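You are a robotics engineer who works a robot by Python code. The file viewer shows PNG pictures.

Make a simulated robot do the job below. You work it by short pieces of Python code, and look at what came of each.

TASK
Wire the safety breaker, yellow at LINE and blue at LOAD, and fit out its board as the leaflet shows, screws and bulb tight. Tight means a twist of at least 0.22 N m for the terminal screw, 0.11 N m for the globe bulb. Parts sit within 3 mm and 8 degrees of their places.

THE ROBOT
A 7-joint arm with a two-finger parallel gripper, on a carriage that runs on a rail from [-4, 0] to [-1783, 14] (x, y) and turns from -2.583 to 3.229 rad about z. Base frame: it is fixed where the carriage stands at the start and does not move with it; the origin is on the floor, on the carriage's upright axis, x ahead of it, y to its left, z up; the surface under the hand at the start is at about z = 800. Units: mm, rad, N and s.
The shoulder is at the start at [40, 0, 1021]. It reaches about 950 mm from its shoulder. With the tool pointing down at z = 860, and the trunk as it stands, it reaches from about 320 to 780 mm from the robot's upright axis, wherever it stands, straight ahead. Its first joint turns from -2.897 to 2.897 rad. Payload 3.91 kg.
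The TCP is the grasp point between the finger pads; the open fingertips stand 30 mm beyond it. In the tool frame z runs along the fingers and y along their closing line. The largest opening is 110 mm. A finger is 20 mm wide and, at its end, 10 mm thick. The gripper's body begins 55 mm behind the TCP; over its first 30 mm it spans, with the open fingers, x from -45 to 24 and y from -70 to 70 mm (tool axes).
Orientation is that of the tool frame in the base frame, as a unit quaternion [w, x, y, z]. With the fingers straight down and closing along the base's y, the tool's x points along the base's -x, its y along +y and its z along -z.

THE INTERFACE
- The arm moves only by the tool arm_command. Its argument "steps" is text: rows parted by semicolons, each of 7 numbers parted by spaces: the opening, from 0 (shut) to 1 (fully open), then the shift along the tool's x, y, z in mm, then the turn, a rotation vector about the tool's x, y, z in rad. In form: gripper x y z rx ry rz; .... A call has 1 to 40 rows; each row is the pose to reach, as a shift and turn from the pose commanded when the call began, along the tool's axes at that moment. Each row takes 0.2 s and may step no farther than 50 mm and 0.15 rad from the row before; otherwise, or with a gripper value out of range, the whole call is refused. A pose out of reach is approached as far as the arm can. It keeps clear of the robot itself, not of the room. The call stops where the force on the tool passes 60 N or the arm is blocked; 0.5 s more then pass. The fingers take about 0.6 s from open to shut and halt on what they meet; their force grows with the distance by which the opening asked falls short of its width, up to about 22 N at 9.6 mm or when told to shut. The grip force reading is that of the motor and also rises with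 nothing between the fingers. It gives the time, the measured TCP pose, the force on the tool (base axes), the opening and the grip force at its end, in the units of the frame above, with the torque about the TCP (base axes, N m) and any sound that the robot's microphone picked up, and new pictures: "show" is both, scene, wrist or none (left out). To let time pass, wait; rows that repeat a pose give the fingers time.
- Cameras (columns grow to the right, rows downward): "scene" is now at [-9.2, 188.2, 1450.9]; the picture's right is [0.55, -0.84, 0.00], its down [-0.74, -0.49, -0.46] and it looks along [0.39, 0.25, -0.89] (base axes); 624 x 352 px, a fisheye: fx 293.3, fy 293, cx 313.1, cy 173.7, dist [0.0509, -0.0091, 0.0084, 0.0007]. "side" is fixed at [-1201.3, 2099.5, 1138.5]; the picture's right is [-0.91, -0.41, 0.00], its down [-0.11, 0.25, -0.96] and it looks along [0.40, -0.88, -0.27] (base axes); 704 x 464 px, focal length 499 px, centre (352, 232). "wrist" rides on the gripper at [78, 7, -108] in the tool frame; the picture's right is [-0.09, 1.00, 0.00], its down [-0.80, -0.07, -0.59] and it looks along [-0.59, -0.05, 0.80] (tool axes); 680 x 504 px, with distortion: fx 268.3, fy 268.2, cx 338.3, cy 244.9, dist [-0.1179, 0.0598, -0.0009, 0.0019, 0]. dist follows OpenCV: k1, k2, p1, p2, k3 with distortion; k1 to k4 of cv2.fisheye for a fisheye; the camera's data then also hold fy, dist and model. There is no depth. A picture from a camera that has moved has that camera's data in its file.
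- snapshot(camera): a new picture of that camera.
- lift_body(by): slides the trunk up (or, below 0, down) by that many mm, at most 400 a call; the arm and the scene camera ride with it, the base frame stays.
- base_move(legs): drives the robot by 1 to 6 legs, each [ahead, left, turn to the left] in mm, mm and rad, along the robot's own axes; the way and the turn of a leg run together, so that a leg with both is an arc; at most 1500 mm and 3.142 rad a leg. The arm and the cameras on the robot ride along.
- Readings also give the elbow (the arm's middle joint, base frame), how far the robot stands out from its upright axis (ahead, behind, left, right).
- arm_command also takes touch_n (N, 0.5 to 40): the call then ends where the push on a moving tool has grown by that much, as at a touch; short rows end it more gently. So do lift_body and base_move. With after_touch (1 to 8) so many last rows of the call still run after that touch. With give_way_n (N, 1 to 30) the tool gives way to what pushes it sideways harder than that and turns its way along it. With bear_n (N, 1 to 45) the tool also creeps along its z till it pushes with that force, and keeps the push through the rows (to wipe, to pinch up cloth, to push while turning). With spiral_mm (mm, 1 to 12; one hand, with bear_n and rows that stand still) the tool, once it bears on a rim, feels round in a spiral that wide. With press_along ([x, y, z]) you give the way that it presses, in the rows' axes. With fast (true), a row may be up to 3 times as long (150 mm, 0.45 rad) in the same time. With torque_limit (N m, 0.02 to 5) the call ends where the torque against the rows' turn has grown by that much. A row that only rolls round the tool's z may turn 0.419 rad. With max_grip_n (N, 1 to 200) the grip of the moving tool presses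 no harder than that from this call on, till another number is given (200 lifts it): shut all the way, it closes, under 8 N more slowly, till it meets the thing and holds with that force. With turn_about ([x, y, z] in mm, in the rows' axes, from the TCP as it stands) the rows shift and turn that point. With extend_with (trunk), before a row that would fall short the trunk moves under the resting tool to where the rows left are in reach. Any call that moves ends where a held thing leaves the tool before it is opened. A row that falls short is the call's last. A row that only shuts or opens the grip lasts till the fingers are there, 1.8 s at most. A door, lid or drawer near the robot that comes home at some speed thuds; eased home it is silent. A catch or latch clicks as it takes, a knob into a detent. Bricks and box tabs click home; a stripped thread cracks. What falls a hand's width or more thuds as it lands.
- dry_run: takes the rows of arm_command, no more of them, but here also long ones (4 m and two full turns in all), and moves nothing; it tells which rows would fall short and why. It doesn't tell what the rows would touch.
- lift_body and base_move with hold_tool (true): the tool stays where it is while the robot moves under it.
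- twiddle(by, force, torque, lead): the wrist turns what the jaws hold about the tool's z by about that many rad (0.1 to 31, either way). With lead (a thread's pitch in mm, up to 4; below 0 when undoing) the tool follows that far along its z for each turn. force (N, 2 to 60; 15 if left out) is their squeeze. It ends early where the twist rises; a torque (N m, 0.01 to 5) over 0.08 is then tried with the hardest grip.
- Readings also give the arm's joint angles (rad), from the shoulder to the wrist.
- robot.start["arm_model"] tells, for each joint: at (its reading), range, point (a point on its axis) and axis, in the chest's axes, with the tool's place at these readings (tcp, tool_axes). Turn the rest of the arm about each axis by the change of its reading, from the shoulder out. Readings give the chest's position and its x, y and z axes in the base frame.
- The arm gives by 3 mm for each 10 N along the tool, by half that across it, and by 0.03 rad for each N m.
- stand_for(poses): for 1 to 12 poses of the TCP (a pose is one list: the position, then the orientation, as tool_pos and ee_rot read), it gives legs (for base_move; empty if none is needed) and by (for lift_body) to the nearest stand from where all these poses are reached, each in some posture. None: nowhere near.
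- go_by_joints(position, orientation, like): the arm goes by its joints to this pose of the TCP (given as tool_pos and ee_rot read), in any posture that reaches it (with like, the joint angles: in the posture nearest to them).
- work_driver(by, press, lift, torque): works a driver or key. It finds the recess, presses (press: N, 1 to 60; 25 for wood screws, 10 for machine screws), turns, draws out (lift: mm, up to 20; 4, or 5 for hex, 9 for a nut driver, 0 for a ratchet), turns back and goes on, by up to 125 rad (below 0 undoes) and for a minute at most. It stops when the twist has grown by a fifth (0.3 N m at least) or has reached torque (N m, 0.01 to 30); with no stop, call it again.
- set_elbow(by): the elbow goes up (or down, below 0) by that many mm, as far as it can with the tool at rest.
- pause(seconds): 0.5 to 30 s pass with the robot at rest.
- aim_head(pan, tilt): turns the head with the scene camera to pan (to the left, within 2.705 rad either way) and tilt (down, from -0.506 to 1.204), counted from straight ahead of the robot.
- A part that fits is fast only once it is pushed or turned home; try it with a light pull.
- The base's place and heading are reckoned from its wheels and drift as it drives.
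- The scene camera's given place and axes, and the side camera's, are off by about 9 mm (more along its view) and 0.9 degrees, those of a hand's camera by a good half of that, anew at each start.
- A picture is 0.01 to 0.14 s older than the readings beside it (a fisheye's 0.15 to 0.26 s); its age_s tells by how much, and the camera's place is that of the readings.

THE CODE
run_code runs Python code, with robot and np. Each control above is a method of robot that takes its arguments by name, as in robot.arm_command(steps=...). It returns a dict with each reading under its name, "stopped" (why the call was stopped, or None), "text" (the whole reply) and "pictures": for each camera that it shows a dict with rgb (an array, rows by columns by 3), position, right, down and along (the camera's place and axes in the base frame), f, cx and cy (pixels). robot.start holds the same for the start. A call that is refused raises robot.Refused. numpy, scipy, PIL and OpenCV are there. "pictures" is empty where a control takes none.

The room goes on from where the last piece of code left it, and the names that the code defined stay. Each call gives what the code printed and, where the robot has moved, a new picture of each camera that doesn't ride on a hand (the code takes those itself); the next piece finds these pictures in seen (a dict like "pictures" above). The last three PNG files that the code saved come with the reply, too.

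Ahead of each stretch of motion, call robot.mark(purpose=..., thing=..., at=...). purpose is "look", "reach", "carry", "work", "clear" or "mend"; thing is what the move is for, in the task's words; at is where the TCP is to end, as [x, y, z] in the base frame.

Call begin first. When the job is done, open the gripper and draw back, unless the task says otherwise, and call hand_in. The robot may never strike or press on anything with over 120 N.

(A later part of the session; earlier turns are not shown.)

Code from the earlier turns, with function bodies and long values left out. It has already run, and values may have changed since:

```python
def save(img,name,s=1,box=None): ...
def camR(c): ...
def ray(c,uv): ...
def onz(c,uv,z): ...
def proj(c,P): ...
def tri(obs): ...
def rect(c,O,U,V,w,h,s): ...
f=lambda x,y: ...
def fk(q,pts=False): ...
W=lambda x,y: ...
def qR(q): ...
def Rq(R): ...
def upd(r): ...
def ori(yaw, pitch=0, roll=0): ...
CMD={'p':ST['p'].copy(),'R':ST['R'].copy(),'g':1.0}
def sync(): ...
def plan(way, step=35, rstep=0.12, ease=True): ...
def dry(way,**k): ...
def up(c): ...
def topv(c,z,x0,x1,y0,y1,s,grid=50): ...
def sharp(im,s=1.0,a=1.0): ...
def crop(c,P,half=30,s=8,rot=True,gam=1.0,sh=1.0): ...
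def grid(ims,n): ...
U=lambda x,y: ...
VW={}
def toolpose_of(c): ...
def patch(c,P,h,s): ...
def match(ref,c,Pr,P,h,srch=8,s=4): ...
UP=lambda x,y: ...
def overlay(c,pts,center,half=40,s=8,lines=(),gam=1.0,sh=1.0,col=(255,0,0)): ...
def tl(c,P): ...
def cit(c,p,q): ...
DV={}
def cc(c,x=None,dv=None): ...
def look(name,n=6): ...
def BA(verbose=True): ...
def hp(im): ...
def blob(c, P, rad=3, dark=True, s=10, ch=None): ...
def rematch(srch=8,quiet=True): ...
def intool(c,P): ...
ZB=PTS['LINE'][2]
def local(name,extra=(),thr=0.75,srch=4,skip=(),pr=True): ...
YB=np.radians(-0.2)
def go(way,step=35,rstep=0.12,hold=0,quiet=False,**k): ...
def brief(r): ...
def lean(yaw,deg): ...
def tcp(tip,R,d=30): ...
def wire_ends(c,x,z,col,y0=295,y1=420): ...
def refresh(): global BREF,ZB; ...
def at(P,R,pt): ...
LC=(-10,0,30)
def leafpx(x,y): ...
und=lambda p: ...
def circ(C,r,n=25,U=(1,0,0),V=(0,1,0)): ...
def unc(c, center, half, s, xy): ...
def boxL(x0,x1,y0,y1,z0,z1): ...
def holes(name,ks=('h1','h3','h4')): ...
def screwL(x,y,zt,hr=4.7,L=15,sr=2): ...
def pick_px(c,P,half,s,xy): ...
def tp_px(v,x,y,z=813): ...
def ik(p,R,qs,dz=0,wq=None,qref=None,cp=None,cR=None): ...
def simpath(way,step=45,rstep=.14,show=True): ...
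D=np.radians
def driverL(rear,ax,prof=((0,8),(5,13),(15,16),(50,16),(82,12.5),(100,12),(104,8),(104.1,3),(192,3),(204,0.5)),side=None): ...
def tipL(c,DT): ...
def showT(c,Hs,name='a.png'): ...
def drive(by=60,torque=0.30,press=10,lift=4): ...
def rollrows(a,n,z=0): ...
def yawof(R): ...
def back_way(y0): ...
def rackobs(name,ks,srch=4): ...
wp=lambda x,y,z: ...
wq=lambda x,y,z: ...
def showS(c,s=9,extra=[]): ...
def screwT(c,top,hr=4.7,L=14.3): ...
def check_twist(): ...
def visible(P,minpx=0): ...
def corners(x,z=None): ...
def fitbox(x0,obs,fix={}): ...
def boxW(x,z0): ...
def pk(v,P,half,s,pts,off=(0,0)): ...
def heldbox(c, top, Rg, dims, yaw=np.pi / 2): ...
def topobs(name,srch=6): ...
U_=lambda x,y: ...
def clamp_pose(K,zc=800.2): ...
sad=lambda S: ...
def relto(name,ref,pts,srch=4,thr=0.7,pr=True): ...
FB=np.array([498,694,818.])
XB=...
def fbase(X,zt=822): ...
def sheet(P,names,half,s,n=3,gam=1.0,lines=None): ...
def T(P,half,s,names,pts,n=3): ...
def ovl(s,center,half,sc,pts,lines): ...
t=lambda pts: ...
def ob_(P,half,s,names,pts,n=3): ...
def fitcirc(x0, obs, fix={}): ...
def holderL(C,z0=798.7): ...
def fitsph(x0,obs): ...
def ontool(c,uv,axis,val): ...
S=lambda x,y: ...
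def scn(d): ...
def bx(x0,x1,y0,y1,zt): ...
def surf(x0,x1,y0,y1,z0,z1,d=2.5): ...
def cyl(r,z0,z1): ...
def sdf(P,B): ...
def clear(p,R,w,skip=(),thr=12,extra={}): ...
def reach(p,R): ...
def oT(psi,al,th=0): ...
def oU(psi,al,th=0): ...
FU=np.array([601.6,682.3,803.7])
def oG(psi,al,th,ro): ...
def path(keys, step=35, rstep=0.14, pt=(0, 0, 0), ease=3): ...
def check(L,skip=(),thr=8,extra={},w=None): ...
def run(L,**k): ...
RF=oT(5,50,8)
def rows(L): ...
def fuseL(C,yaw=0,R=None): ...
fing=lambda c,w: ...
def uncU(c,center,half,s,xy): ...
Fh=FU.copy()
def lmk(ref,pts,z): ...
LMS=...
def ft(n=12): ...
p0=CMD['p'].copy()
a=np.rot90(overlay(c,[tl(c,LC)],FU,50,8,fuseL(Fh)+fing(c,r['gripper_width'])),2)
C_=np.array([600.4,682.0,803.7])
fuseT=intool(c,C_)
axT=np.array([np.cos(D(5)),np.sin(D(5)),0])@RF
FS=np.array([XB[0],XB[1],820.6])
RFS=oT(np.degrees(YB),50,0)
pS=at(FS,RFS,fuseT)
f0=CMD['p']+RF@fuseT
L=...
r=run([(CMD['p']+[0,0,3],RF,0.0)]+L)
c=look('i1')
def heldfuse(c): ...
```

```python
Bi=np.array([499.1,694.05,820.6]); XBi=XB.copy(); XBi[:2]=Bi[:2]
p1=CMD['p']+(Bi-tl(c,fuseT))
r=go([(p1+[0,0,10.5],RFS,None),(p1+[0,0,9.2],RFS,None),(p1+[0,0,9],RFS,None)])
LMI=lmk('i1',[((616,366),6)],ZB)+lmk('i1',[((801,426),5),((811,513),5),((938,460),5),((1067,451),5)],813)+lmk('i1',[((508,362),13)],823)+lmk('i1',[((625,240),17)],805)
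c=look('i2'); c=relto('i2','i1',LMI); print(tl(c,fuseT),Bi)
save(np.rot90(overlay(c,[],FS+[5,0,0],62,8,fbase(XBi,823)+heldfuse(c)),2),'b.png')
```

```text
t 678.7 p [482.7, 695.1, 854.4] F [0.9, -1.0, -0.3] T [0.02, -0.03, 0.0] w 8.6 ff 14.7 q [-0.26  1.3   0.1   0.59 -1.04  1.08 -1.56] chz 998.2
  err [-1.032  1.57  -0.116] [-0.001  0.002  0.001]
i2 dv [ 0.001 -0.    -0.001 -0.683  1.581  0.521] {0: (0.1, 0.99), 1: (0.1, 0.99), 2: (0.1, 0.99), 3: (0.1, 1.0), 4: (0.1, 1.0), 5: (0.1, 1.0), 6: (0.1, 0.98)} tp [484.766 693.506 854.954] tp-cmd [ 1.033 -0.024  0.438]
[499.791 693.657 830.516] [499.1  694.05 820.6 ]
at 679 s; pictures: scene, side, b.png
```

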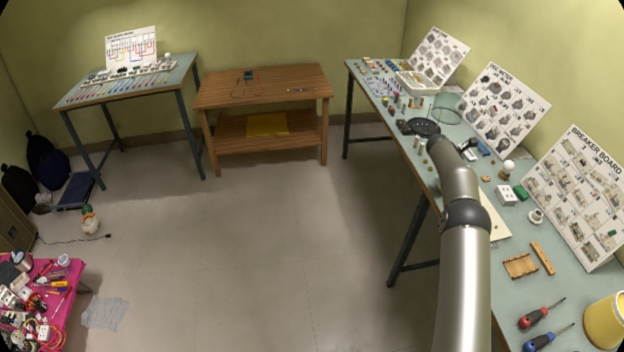

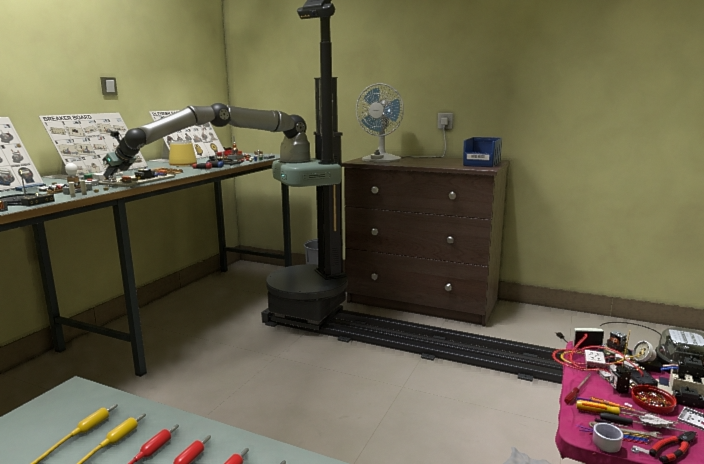

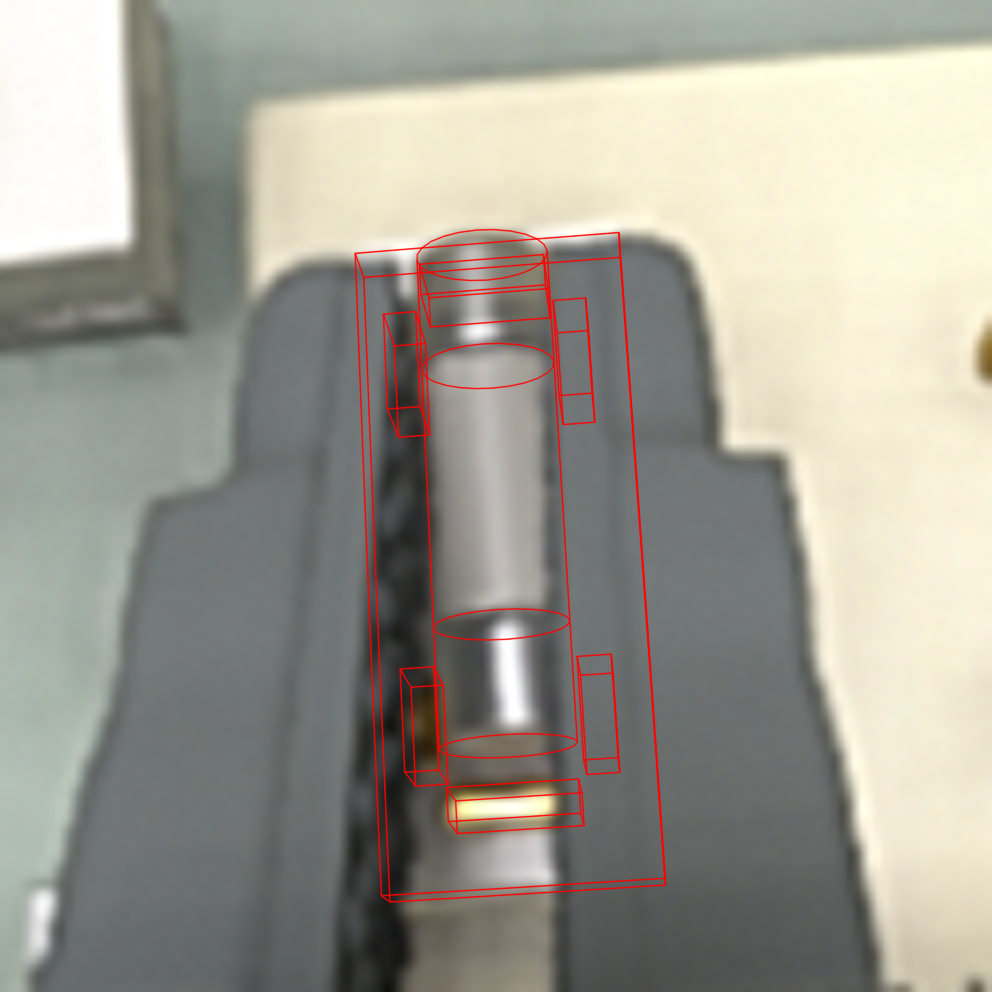

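```python
d=Bi-tl(c,fuseT); p1=CMD['p']+d*[0.4,0.8,1]
robot.mark(purpose="work",thing="fuse",at=[float(v) for v in p1])
r=go([(p1+[0,0,z],RFS,None) for z in (8,6,4.5,3,1.5,0,-1.5,-2.5)],touch_n=4)
c=look('i3'); c=relto('i3','i1',LMI); print(tl(c,fuseT),Bi,CMD['p']-p1)
save(np.rot90(overlay(c,[],FS+[5,0,0],62,8,fbase(XBi,823)+heldfuse(c)),2),'b.png')
save(np.rot90(crop(c,FS+[5,0,0],62,8),2),'a.png')
```

```text
t 680.8 p [481.7, 695.0, 846.6] F [-0.6, -0.6, -0.2] T [-0.02, -0.02, 0.01] w 8.5 ff 14.5 q [-0.26  1.31  0.1   0.59 -1.04  1.07 -1.55] chz 998.2
  > stopped in row 8: the force on the tool changed by as much as was asked; the commanded pose now lies on the row's line, as far along as the tool got
  err [-1.756  1.156  0.   ] [-0.001 -0.001 -0.004]
i3 dv [-0.    -0.    -0.001  1.018 -0.493  1.271] {0: (0.3, 0.97), 1: (0.2, 0.99), 2: (0.1, 0.99), 3: (0.0, 1.0), 4: (0.1, 1.0), 5: (0.0, 0.99), 6: (0.0, 0.97)} tp [484.164 693.557 846.52 ] tp-cmd [ 0.709 -0.287 -0.08 ]
[499.193 693.747 822.083] [499.1  694.05 820.6 ] [0. 0. 2.]
at 681 s; pictures: scene, side, b.png, a.png
```

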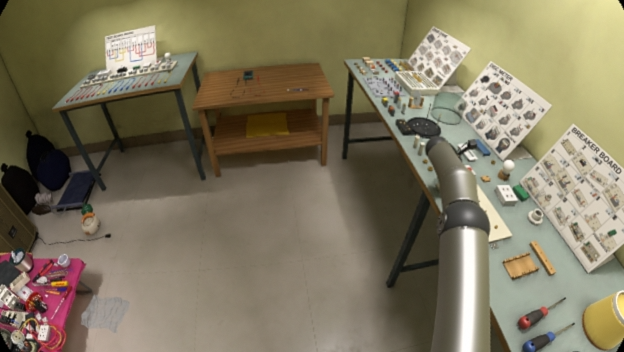

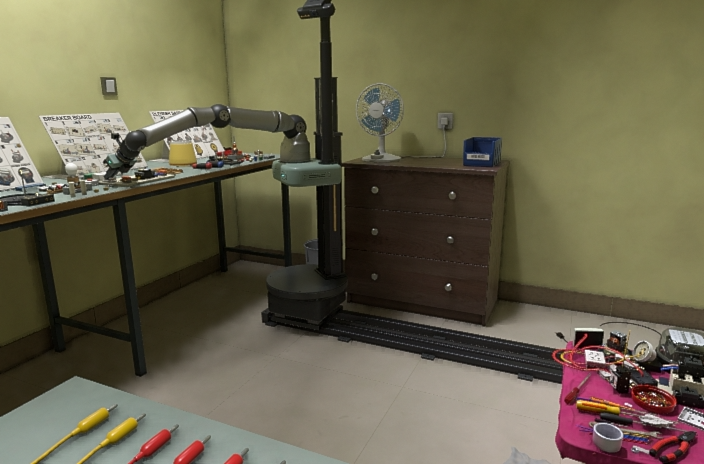

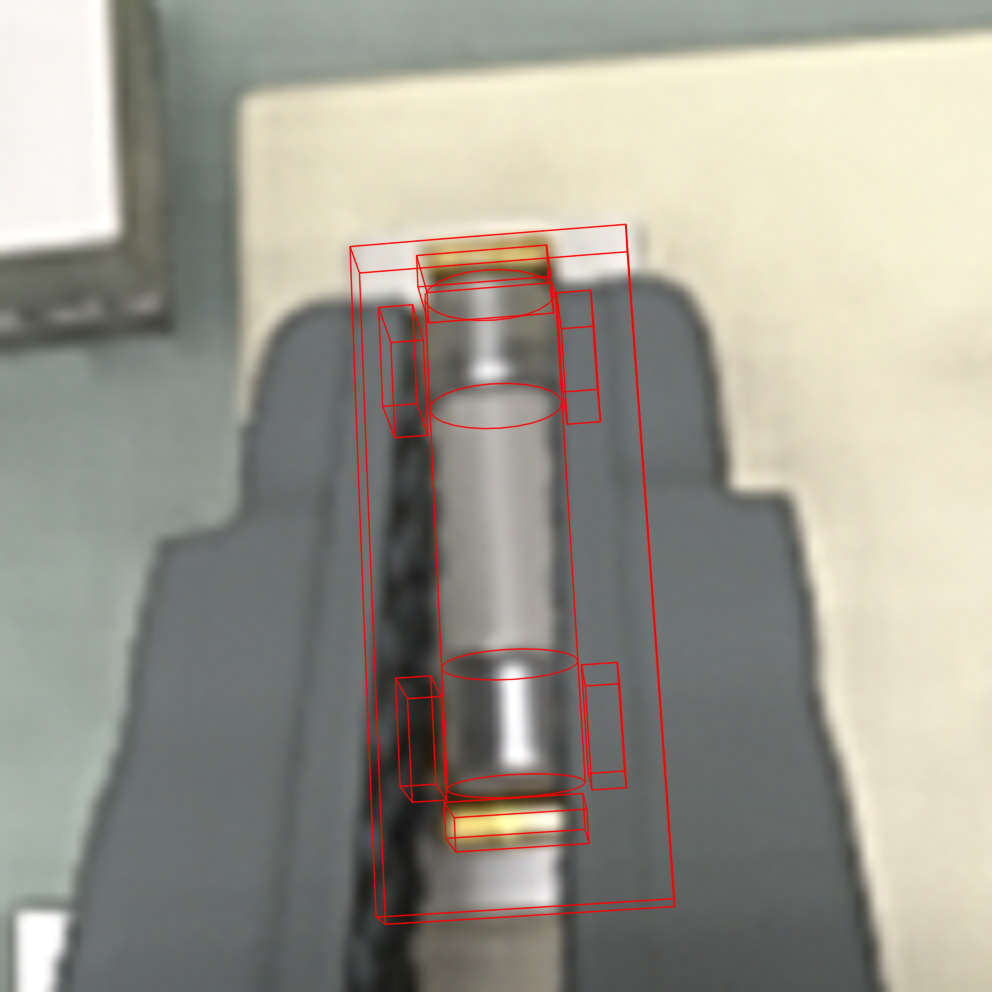

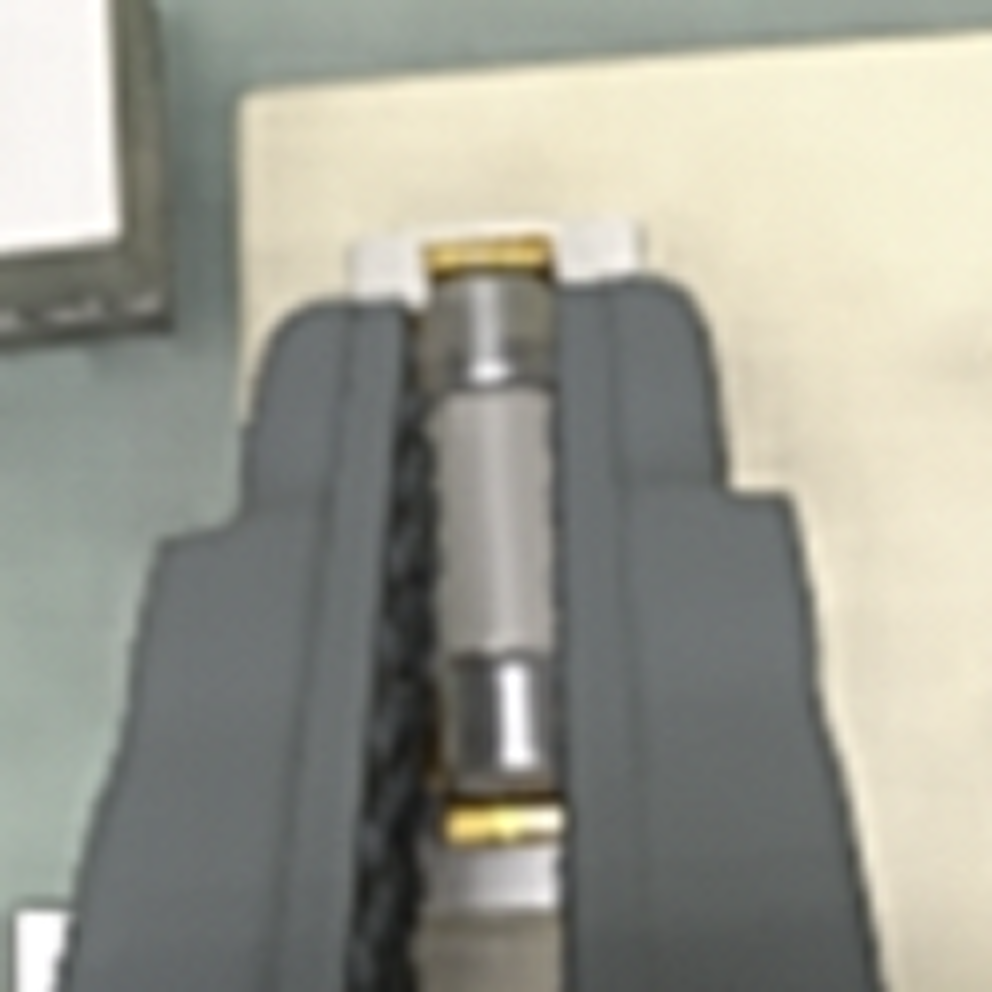

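```python
p2=CMD['p'].copy()
r=go([(p2+[0,0,z],RFS,None) for z in (-2,-4,-5.5,-6.5)],hold=2)
c=look('i4'); c=relto('i4','i1',LMI); print(tl(c,fuseT),Bi,CMD['p']-p1)
save(np.rot90(overlay(c,[],FS+[5,0,0],62,8,fbase(XBi,823)+heldfuse(c)),2),'b.png')
```

```text
t 682.0 p [481.7, 695.0, 846.3] F [-0.3, 0.3, 10.0] T [-0.05, -0.14, -0.01] w 8.5 ff 13.9 q [-0.27  1.31  0.09  0.59 -1.04  1.07 -1.55] chz 998.4
  > mean force: [-0.07, -1.11, 10.54]
  err [-1.756  1.156  6.2  ] [ 0.002 -0.007 -0.   ]
i4 dv [ 0.    -0.    -0.     1.467 -0.005  0.078] {0: (0.3, 0.98), 1: (0.1, 0.99), 2: (0.0, 0.99), 3: (0.1, 1.0), 4: (0.1, 1.0), 5: (0.1, 0.99), 6: (0.0, 0.97)} tp [484.132 693.678 846.196] tp-cmd [ 0.677 -0.165  6.096]
[499.347 693.903 821.875] [499.1  694.05 820.6 ] [ 0.   0.  -4.5]
at 682 s; pictures: scene, side, b.png
```

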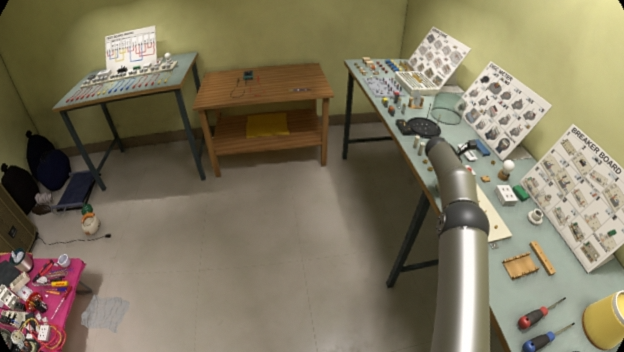

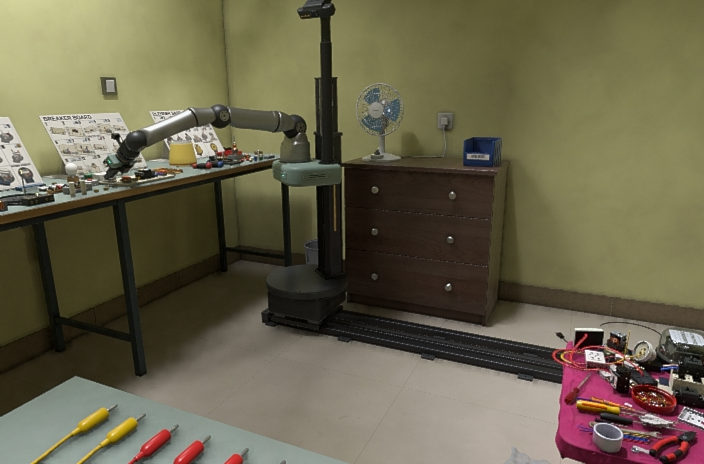

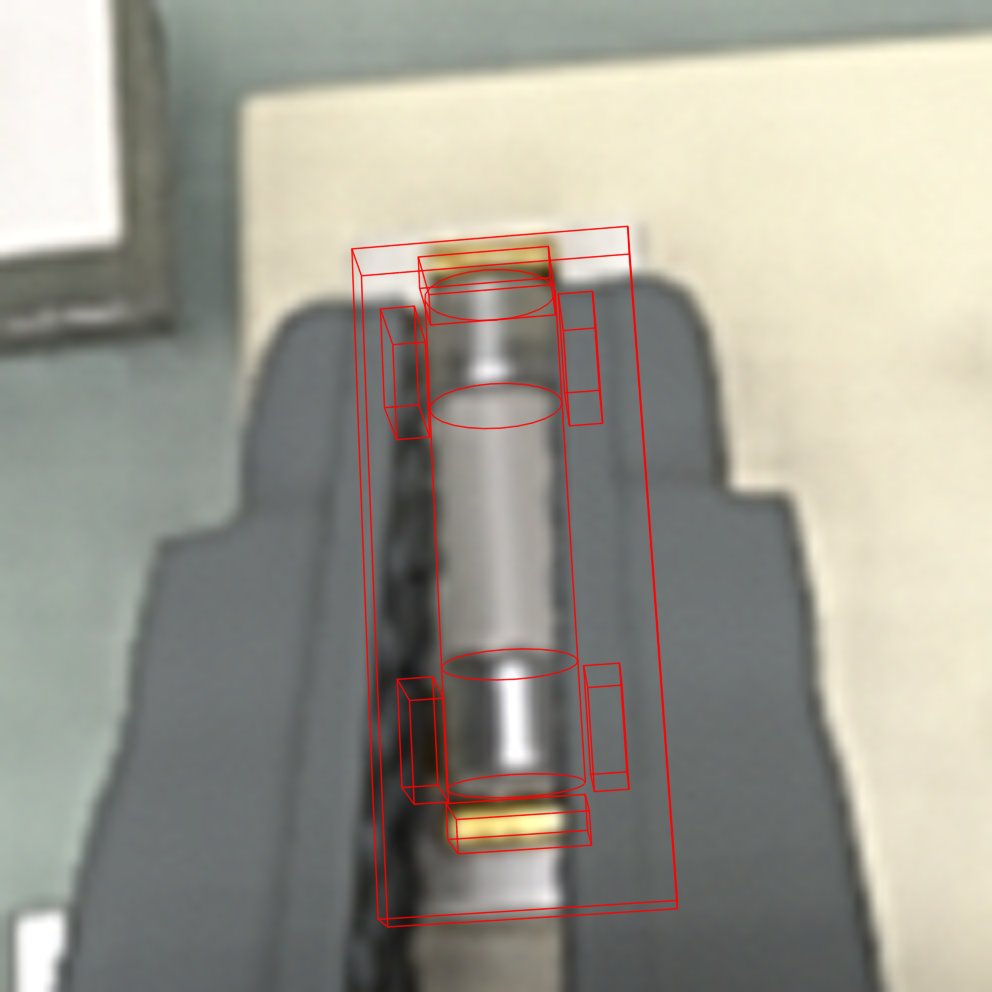

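```python
c=cc('i4'); f3=cc('f3'); g3=cc('g3')
ex=[]
for k,ref,P,h_ in [('cBL',f3,(541,714.5,ZB),6),('p1',f3,(483,651,812.5),5),('p2',f3,(513,651,812.5),5),('p3',f3,(498,607,812.5),5),('p4',g3,(498,563,812.5),5),('sock',g3,(457,578,ZB),9)]:
    o,m=match(ref,c,np.array(P,float),np.array(P,float),h_,5); print(k,round(m,2)); 
    if m>0.7: ex.append((k,np.array(P,float),o))
dv4=DV['i4'].copy(); c=local('i4',extra=ex,srch=5)
print('fuse centre',tl(c,fuseT))
cr=cc('i4'); 
for a,b in [((352,245),(97,695)),((641,218),(118,342))]:
    c_=cc('i4',None,dv4); print(tri([(cr,uncU(c_,FS+[5,0,0],62,8,a)),(f3,unc(f3,FB,50,10,b))]))
```

```text
cBL 0.98
p1 0.98
p2 0.99
p3 0.99
p4 0.75
sock 0.65
i4 dv [-0.001  0.    -0.    -0.575  0.219  0.027] {'cBL': 0.2, 'p1': 0.1, 'p2': 0.3, 'p3': 0.7, 'p4': 0.9} tp [482.091 693.902 846.145] tp-cmd [-1.365  0.058  6.045] rot [-0.042 -0.37  -0.153]
fuse centre [497.296 694.091 821.818]
(array([523.93 , 705.099, 816.559]), [array([-0., -0.]), array([-0.,  0.])])
(array([527.152, 682.046, 810.501]), [array([-0.5, -0.3]), array([-0.4,  0.5])])
at 682 s; pictures: none, as the robot has not moved
```

```python
e1=cc('e1'); Pq=np.array([474,690,815.])
save(crop(e1,Pq,48,11,gam=1.2),'a.png')
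save(crop(cc('d4'),FB,48,11,gam=1.2),'b.png'); print(visible(FB)[24:44])
```

```text
[('G5', 217, 431, 158), ('I3', 224, 446, 161), ('M4', 237, 491, 140), ('C', 242, 480, 286), ('d4', 243, 250, 266), ('d3', 255, 253, 251), ('A', 256, 460, 218), ('d5', 270, 258, 227), ('D', 271, 458, 251), ('W6', 300, 281, 280), ('e4', 300, 271, 271), ('e5', 300, 271, 276), ('e6', 300, 271, 276), ('e7', 300, 271, 276), ('W5', 303, 281, 277), ('e3', 306, 273, 264), ('W7', 322, 288, 255), ('e8', 326, 281, 243), ('P6', 342, 422, 169), ('P5', 345, 416, 179)]
at 682 s; pictures: a.png, b.png
```

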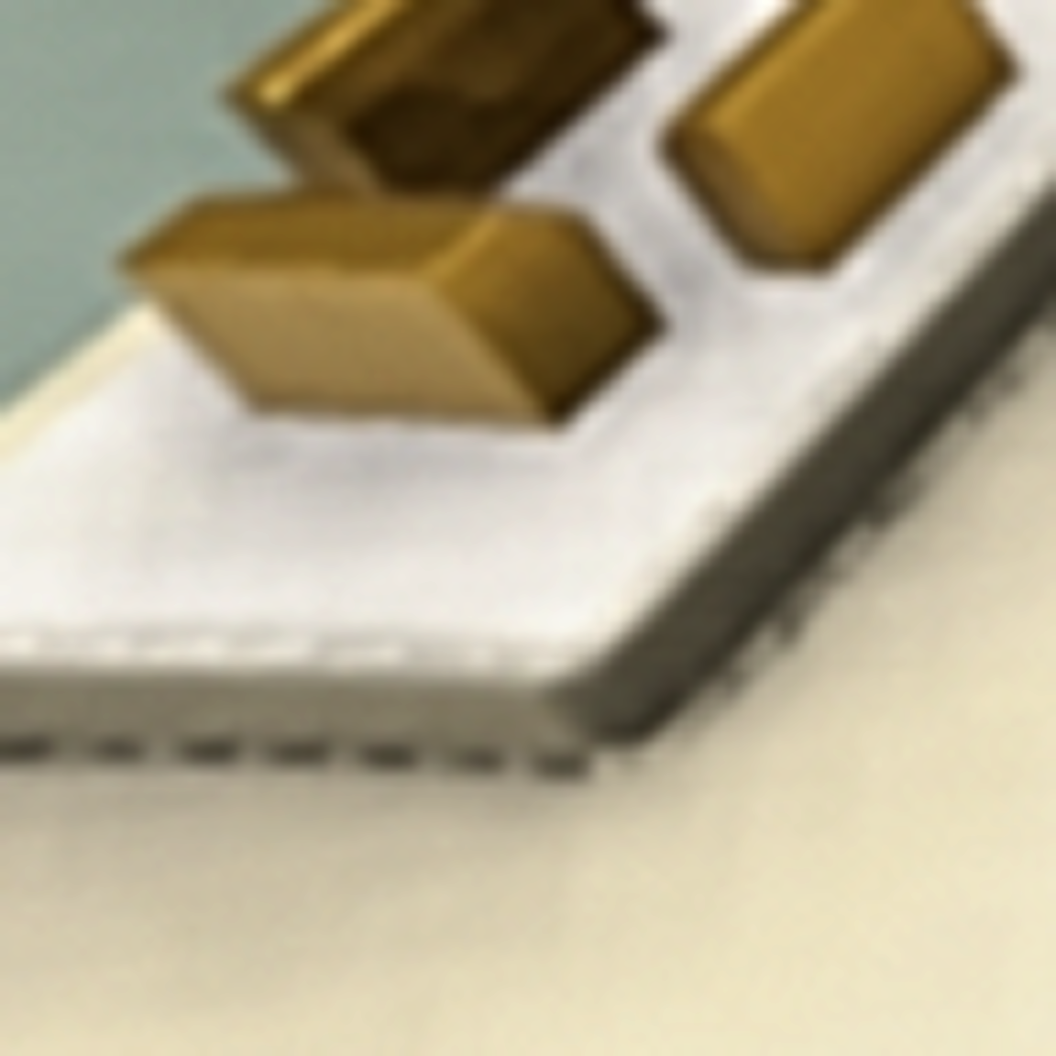

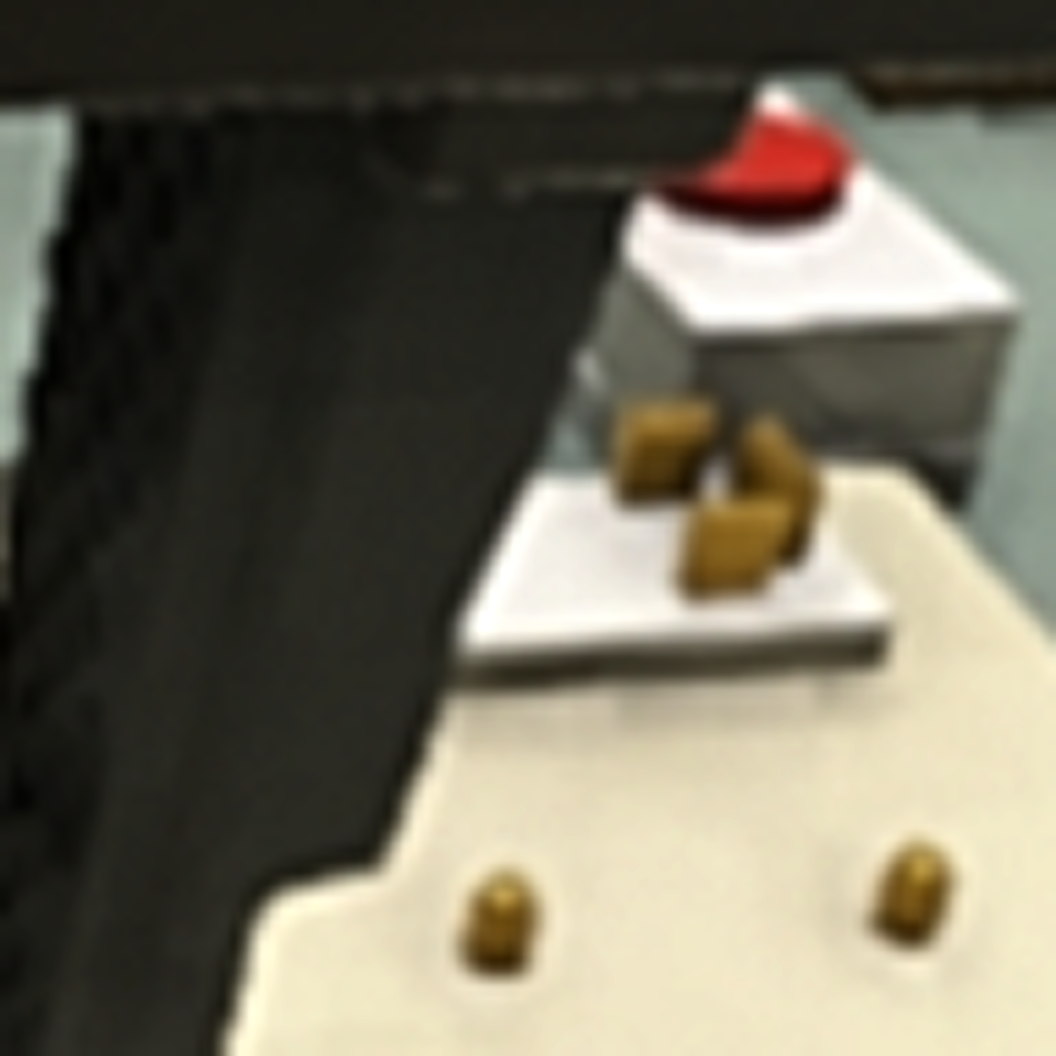

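```python
def hgt(c,uvb,uvt,zb):
    B=onz(c,uvb,zb); d=ray(c,uvt)[0]; p=np.array(c['position']); t=((B-p)[:2]@d[:2])/(d[:2]@d[:2]); return B.round(1),round(float((p+t*d)[2]-zb),2)
U=lambda xy:unc(e1,Pq,48,11,xy); d4=cc('d4'); V_=lambda xy:unc(d4,FB,48,11,xy)
print('base',hgt(e1,U((628,750)),U((540,655)),ZB), hgt(d4,V_((884,668)),V_((890,615)),ZB), hgt(d4,V_((600,683)),V_((604,635)),ZB))
print('end plate',hgt(e1,U((553,428)),U((428,275)),815), 'clip',hgt(e1,U((825,272)),U((715,125)),815), hgt(d4,V_((722,598)),V_((735,505)),815))
print('pin',hgt(d4,V_((495,952)),V_((505,868)),ZB))
```

```text
base (array([470.9, 685. , 810.1]), 5.33) (array([525.3, 682.7, 810.1]), 4.81) (array([501.6, 683.2, 810.1]), 4.37)
end plate (array([476.4, 692. , 815. ]), 7.91) clip (array([481.2, 688.2, 815. ]), 7.82) (array([512.2, 686.7, 815. ]), 8.34)
pin (array([482.2, 652.2, 810.1]), 7.19)
at 682 s; pictures: none, as the robot has not moved
```

```python
r=go([(p2+[0,0,z],RFS,None) for z in (-7.5,-9,-10.5,-11.5)],hold=1,max_grip_n=200)
c=look('i5'); c=relto('i5','i1',LMI); print(tl(c,fuseT),Bi,CMD['p']-p1)
save(np.rot90(overlay(c,[],FS+[5,0,0],62,8,fbase(XBi,823)+heldfuse(c)),2),'b.png')
```

```text
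t 683.5 p [484.0, 694.0, 845.0] F [-0.7, -2.6, 17.2] T [-0.06, -0.27, -0.07] w 8.6 ff 22.5 q [-0.27  1.32  0.09  0.59 -1.05  1.06 -1.54] chz 998.5
  err [0.544 0.156 9.9  ] [ 0.002 -0.014 -0.   ]
i5 dv [ 0.     0.    -0.001 -0.067 -0.504 -0.409] {0: (0.3, 0.98), 1: (0.1, 0.99), 2: (0.0, 0.99), 3: (0.0, 1.0), 4: (0.1, 1.0), 5: (0.1, 0.99), 6: (0.1, 0.97)} tp [484.105 693.82  845.348] tp-cmd [ 0.649 -0.024 10.248]
[499.486 694.047 821.132] [499.1  694.05 820.6 ] [ 0.   0.  -9.5]
at 684 s; pictures: scene, side, b.png
```

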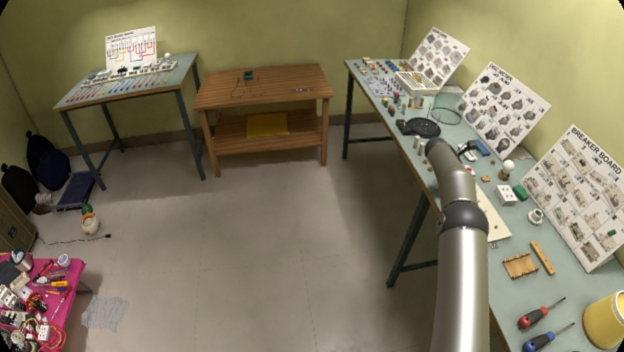

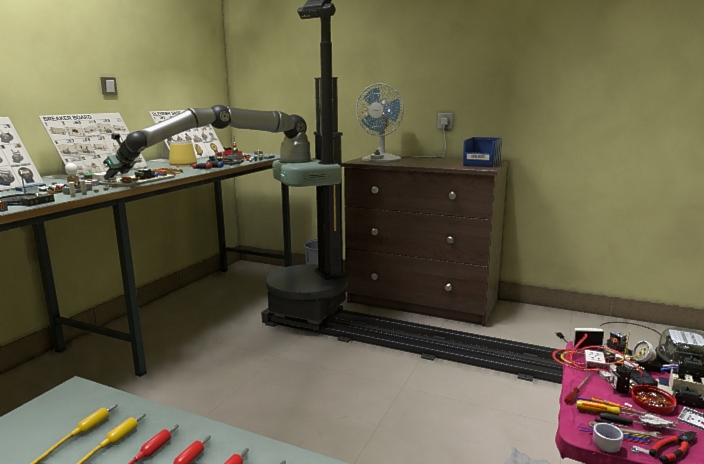

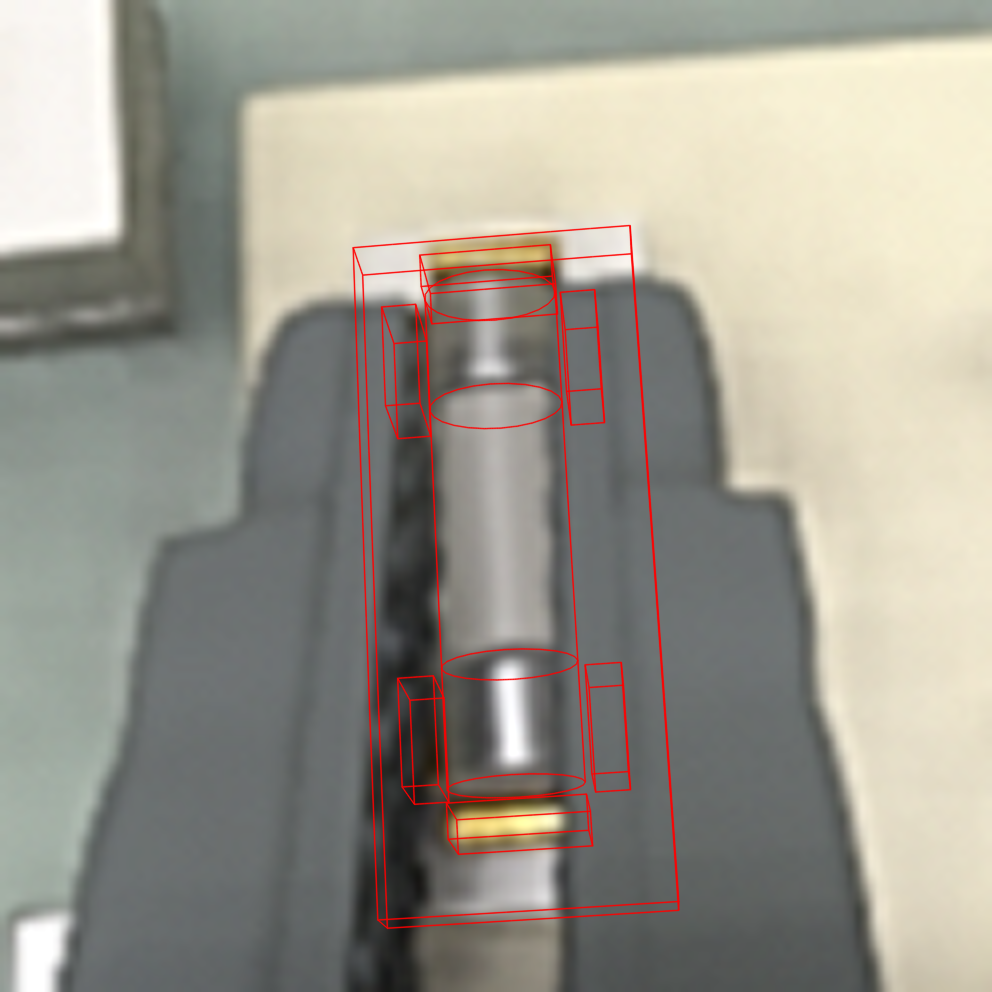

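```python
r=go([(p2+[0,0,z],RFS,None) for z in (-5,-1.5,0.2)],hold=3)
c=look('i6'); c=relto('i6','i1',LMI); print(tl(c,fuseT),Bi,CMD['p']-p1)
```

```text
t 684.8 p [482.8, 694.0, 846.7] F [-0.8, 0.4, 0.2] T [0.01, 0.0, 0.0] w 8.6 ff 22.0 q [-0.27  1.31  0.1   0.59 -1.03  1.07 -1.56] chz 998.4
  > mean force: [0.33, -1.01, -0.15]
  err [-0.656  0.156 -0.1  ] [-0.005  0.004 -0.001]
i6 dv [-0.     0.    -0.001  0.726  0.562  0.436] {0: (0.3, 0.98), 1: (0.1, 0.99), 2: (0.2, 0.99), 3: (0.1, 1.0), 4: (0.1, 1.0), 5: (0.0, 0.99), 6: (0.1, 0.97)} tp [483.761 693.836 846.717] tp-cmd [ 0.305 -0.008 -0.083]
[498.744 693.995 822.253] [499.1  694.05 820.6 ] [0.  0.  2.2]
at 685 s; pictures: scene, side
```

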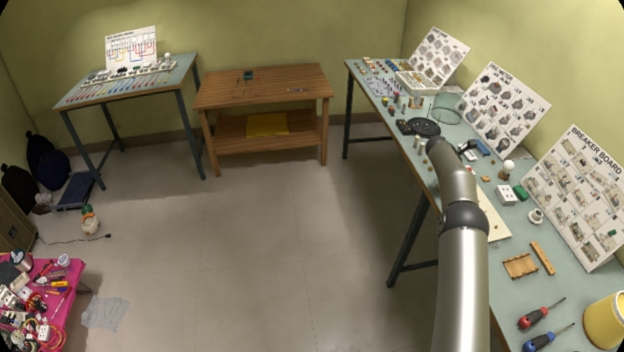

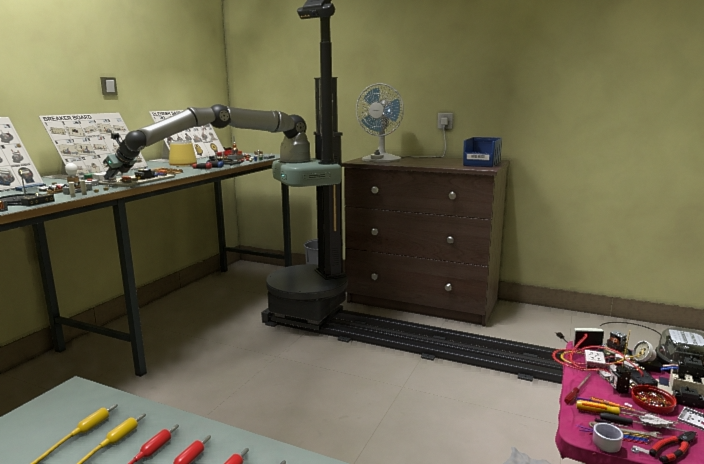

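```python
r=go([(p2+[0,0,1.8],RFS,None)],hold=3)
c=look('i7'); c=relto('i7','i1',LMI); print(tl(c,fuseT),Bi,CMD['p']-p1)
```

```text
t 685.7 p [482.4, 694.8, 847.6] F [0.1, -0.3, -0.9] T [0.01, 0.02, 0.01] w 8.6 ff 21.6 q [-0.27  1.31  0.1   0.59 -1.03  1.07 -1.56] chz 997.8
  > mean force: [-0.26, -0.49, -0.41]
  err [-1.056  0.956 -0.8  ] [-0.005  0.004 -0.001]
i7 dv [-0.    -0.    -0.001  1.011  0.29   0.637] {0: (0.0, 0.98), 1: (0.1, 0.99), 2: (0.1, 0.99), 3: (0.1, 0.99), 4: (0.1, 1.0), 5: (0.1, 0.99), 6: (0.0, 0.98)} tp [483.77  693.825 848.102] tp-cmd [ 0.314 -0.019 -0.298]
[498.744 693.999 823.632] [499.1  694.05 820.6 ] [0.  0.  3.8]
at 686 s; pictures: scene, side
```

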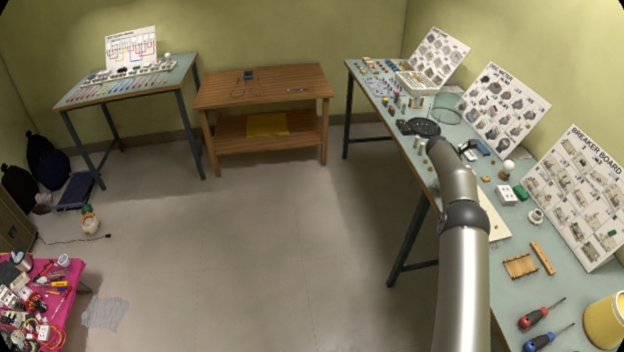

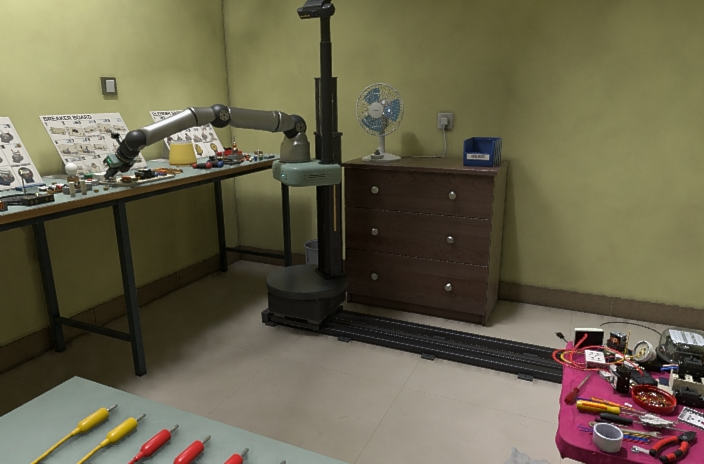

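```python
up_=np.array([np.sin(D(26)),0,np.cos(D(26))]); O=np.array([752,672,799.])
for Pl in (O+up_*140+[0,-230,0],O+up_*140+[0,-320,0]):
    print(visible(Pl)[:12])
best=[v for v in VW if 0]
def cand(P):
    o=[]
    for n in VW:
        c=cc(n); q=(np.array(P)-c['position'])@camR(c)
        if q[2]<30 or np.hypot(q[0],q[1])/q[2]>1.4: continue
        u,v=proj(c,P)
        if 20<u<660 and 15<v<490 and (v<290 or u<90 or u>590): o.append((n,int(np.linalg.norm(q)),int(u),int(v)))
    return sorted(o,key=lambda t:t[1])
print(cand(O+up_*140+[0,-280,0])[:16])
```

```text
[('w3', 264, 312, 159), ('N2', 641, 493, 164), ('Z2', 641, 494, 163)]
[('w3', 285, 220, 167), ('w2', 446, 223, 285), ('Z2', 604, 451, 166), ('N2', 605, 450, 166)]
[('w3', 272, 260, 163), ('w2', 443, 249, 289), ('Z2', 619, 470, 165), ('N2', 620, 469, 165)]
at 686 s; pictures: none, as the robot has not moved
```

```python
c=cc('w3'); im=rect(dict(c,rgb=sharp(c['rgb'],1.0,1.0)),O+up_*290+[0,5,0],(0,-1,0),-up_,435,295,3.2); save(im,'a.png')
im=rect(dict(c,rgb=sharp(c['rgb'],1.0,1.0)),O+up_*190+[0,-160,0],(0,-1,0),-up_,265,105,5.4); save(im,'b.png')
```

```text
at 686 s; pictures: a.png, b.png
```

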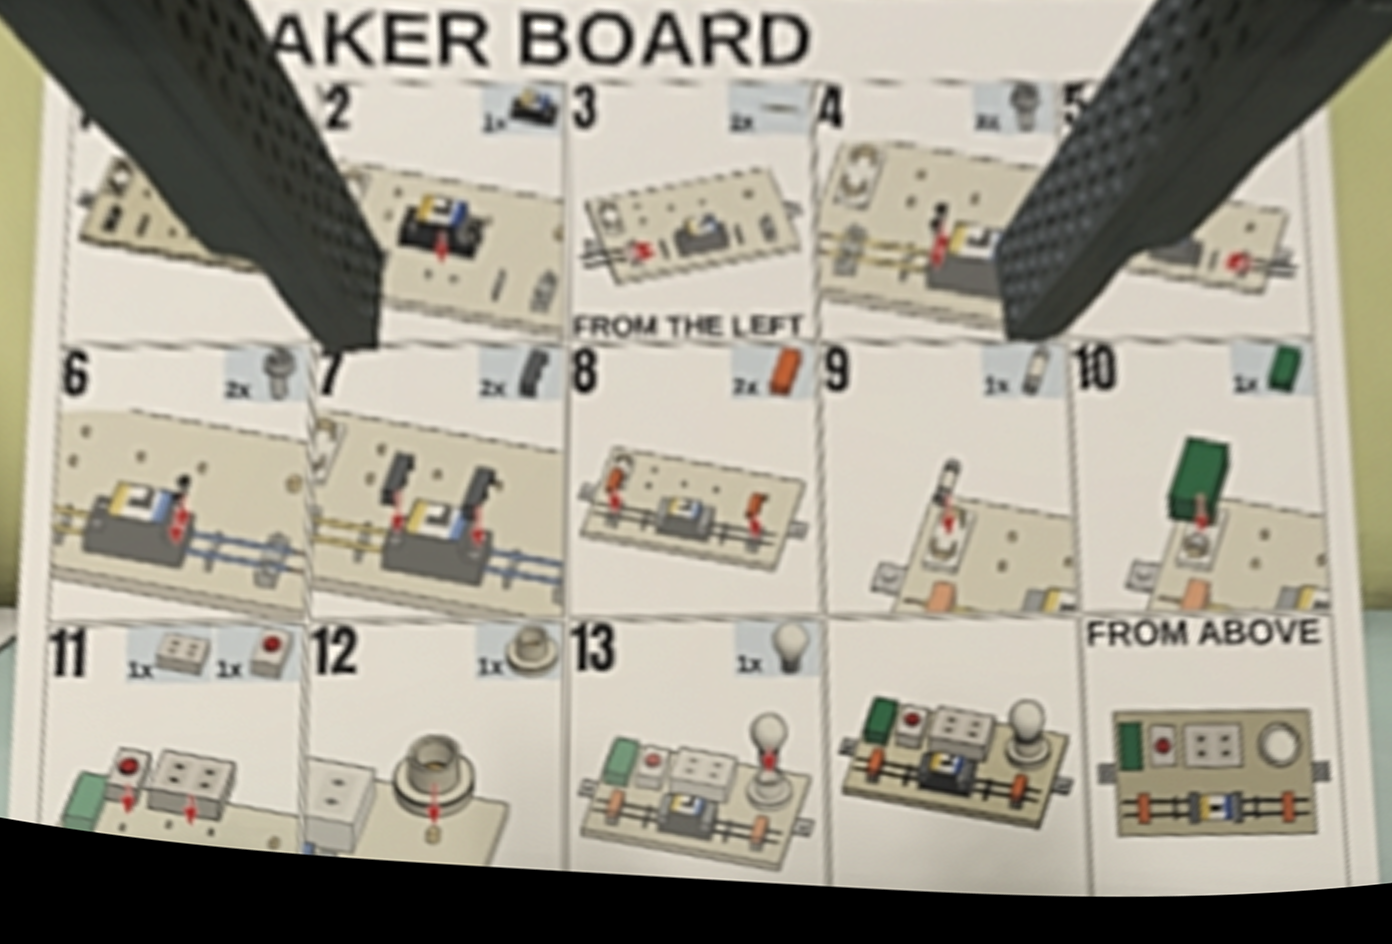

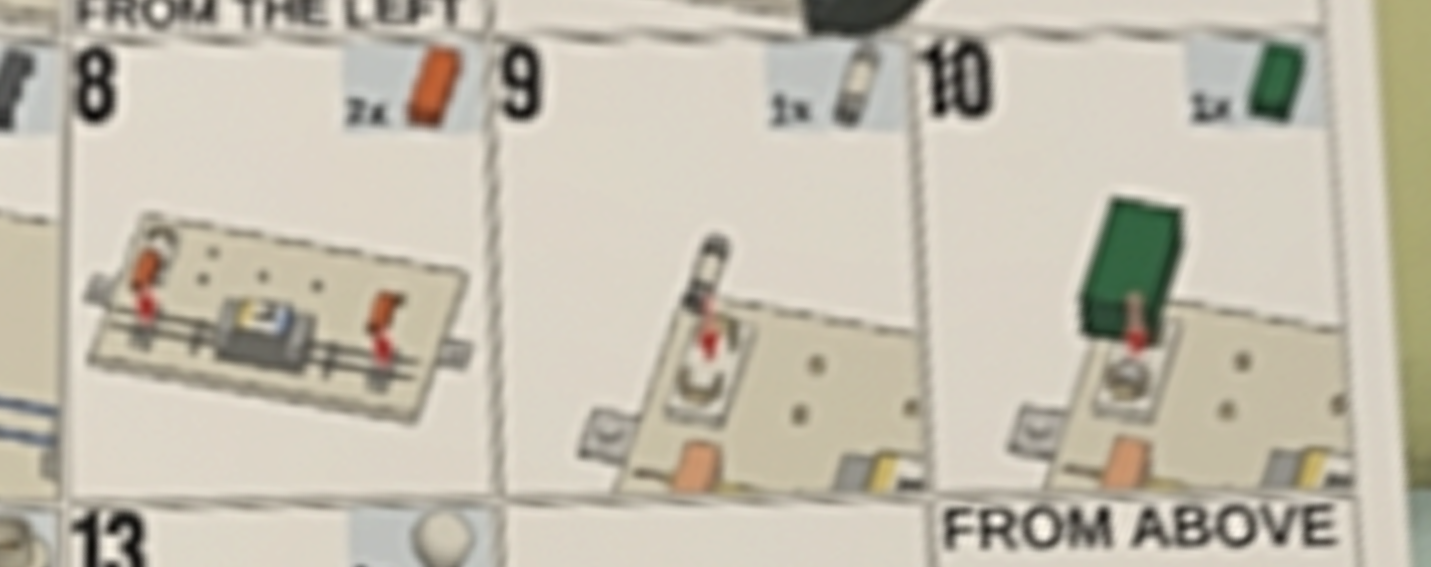

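```python
r=go([(p2+[0,0,-0.5],RFS,None),(p2+[0,0,-1.5],RFS,None)],hold=1)
c=look('i8'); c=relto('i8','i1',LMI); print('fuse',tl(c,fuseT),'LC',tl(c,LC))
r=go([(p2+[0,0,-0.8],RFS,13/110),(p2+[0,0,-0.8],RFS,None)],quiet=True)
r=go([(p2+[0,0,z],RFS,None) for z in (-2,-3.2,-4.4,-5.6,-6.8,-8)],touch_n=3)
c=look('i9'); c=relto('i9','i1',LMI); print('LC',tl(c,LC),CMD['p']-p2)
save(np.rot90(overlay(c,[],FS+[5,0,0],62,8,fbase(XBi,823)+fuseL(Bi,YB)),2),'b.png')
save(np.rot90(crop(c,FS+[5,0,0],62,8),2),'a.png')
```

```text
t 686.4 p [483.4, 694.2, 846.0] F [-1.0, -0.2, 2.2] T [-0.03, -0.02, 0.0] w 8.6 ff 21.9 q [-0.26  1.31  0.09  0.59 -1.04  1.07 -1.56] chz 997.9
  err [-0.056  0.356  0.9  ] [-0.004  0.004  0.002]
i8 dv [ 0.001 -0.     0.     1.342  0.287  0.973] {0: (0.2, 0.98), 1: (0.0, 0.99), 2: (0.1, 0.99), 3: (0.0, 1.0), 4: (0.1, 1.0), 5: (0.2, 0.99), 6: (0.1, 0.97)} tp [484.11  693.879 845.801] tp-cmd [0.654 0.035 0.701]
fuse [499.142 694.016 821.366] LC [500.646 693.699 818.847]
t 688.6 p [482.1, 694.5, 843.6] F [1.0, -0.3, 0.1] T [-0.01, 0.0, -0.01] w 12.4 ff 0.1 q [-0.27  1.31  0.09  0.59 -1.03  1.07 -1.56] chz 997.8
  > stopped in row 3: the force on the tool changed by as much as was asked; the commanded pose now lies on the row's line, as far along as the tool got
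  err [-1.356  0.656  0.   ] [-0.004  0.004  0.002]
i9 dv [ 0.    -0.    -0.     1.391  0.816  0.164] {0: (0.1, 0.98), 1: (0.0, 0.99), 2: (0.0, 0.99), 3: (0.1, 1.0), 4: (0.1, 1.0), 5: (0.1, 0.99), 6: (0.1, 0.97)} tp [484.087 693.798 845.162] tp-cmd [ 0.631 -0.046  1.562]
LC [500.593 693.671 818.189] [ 0.  0. -3.]
at 689 s; pictures: scene, side, b.png, a.png
```

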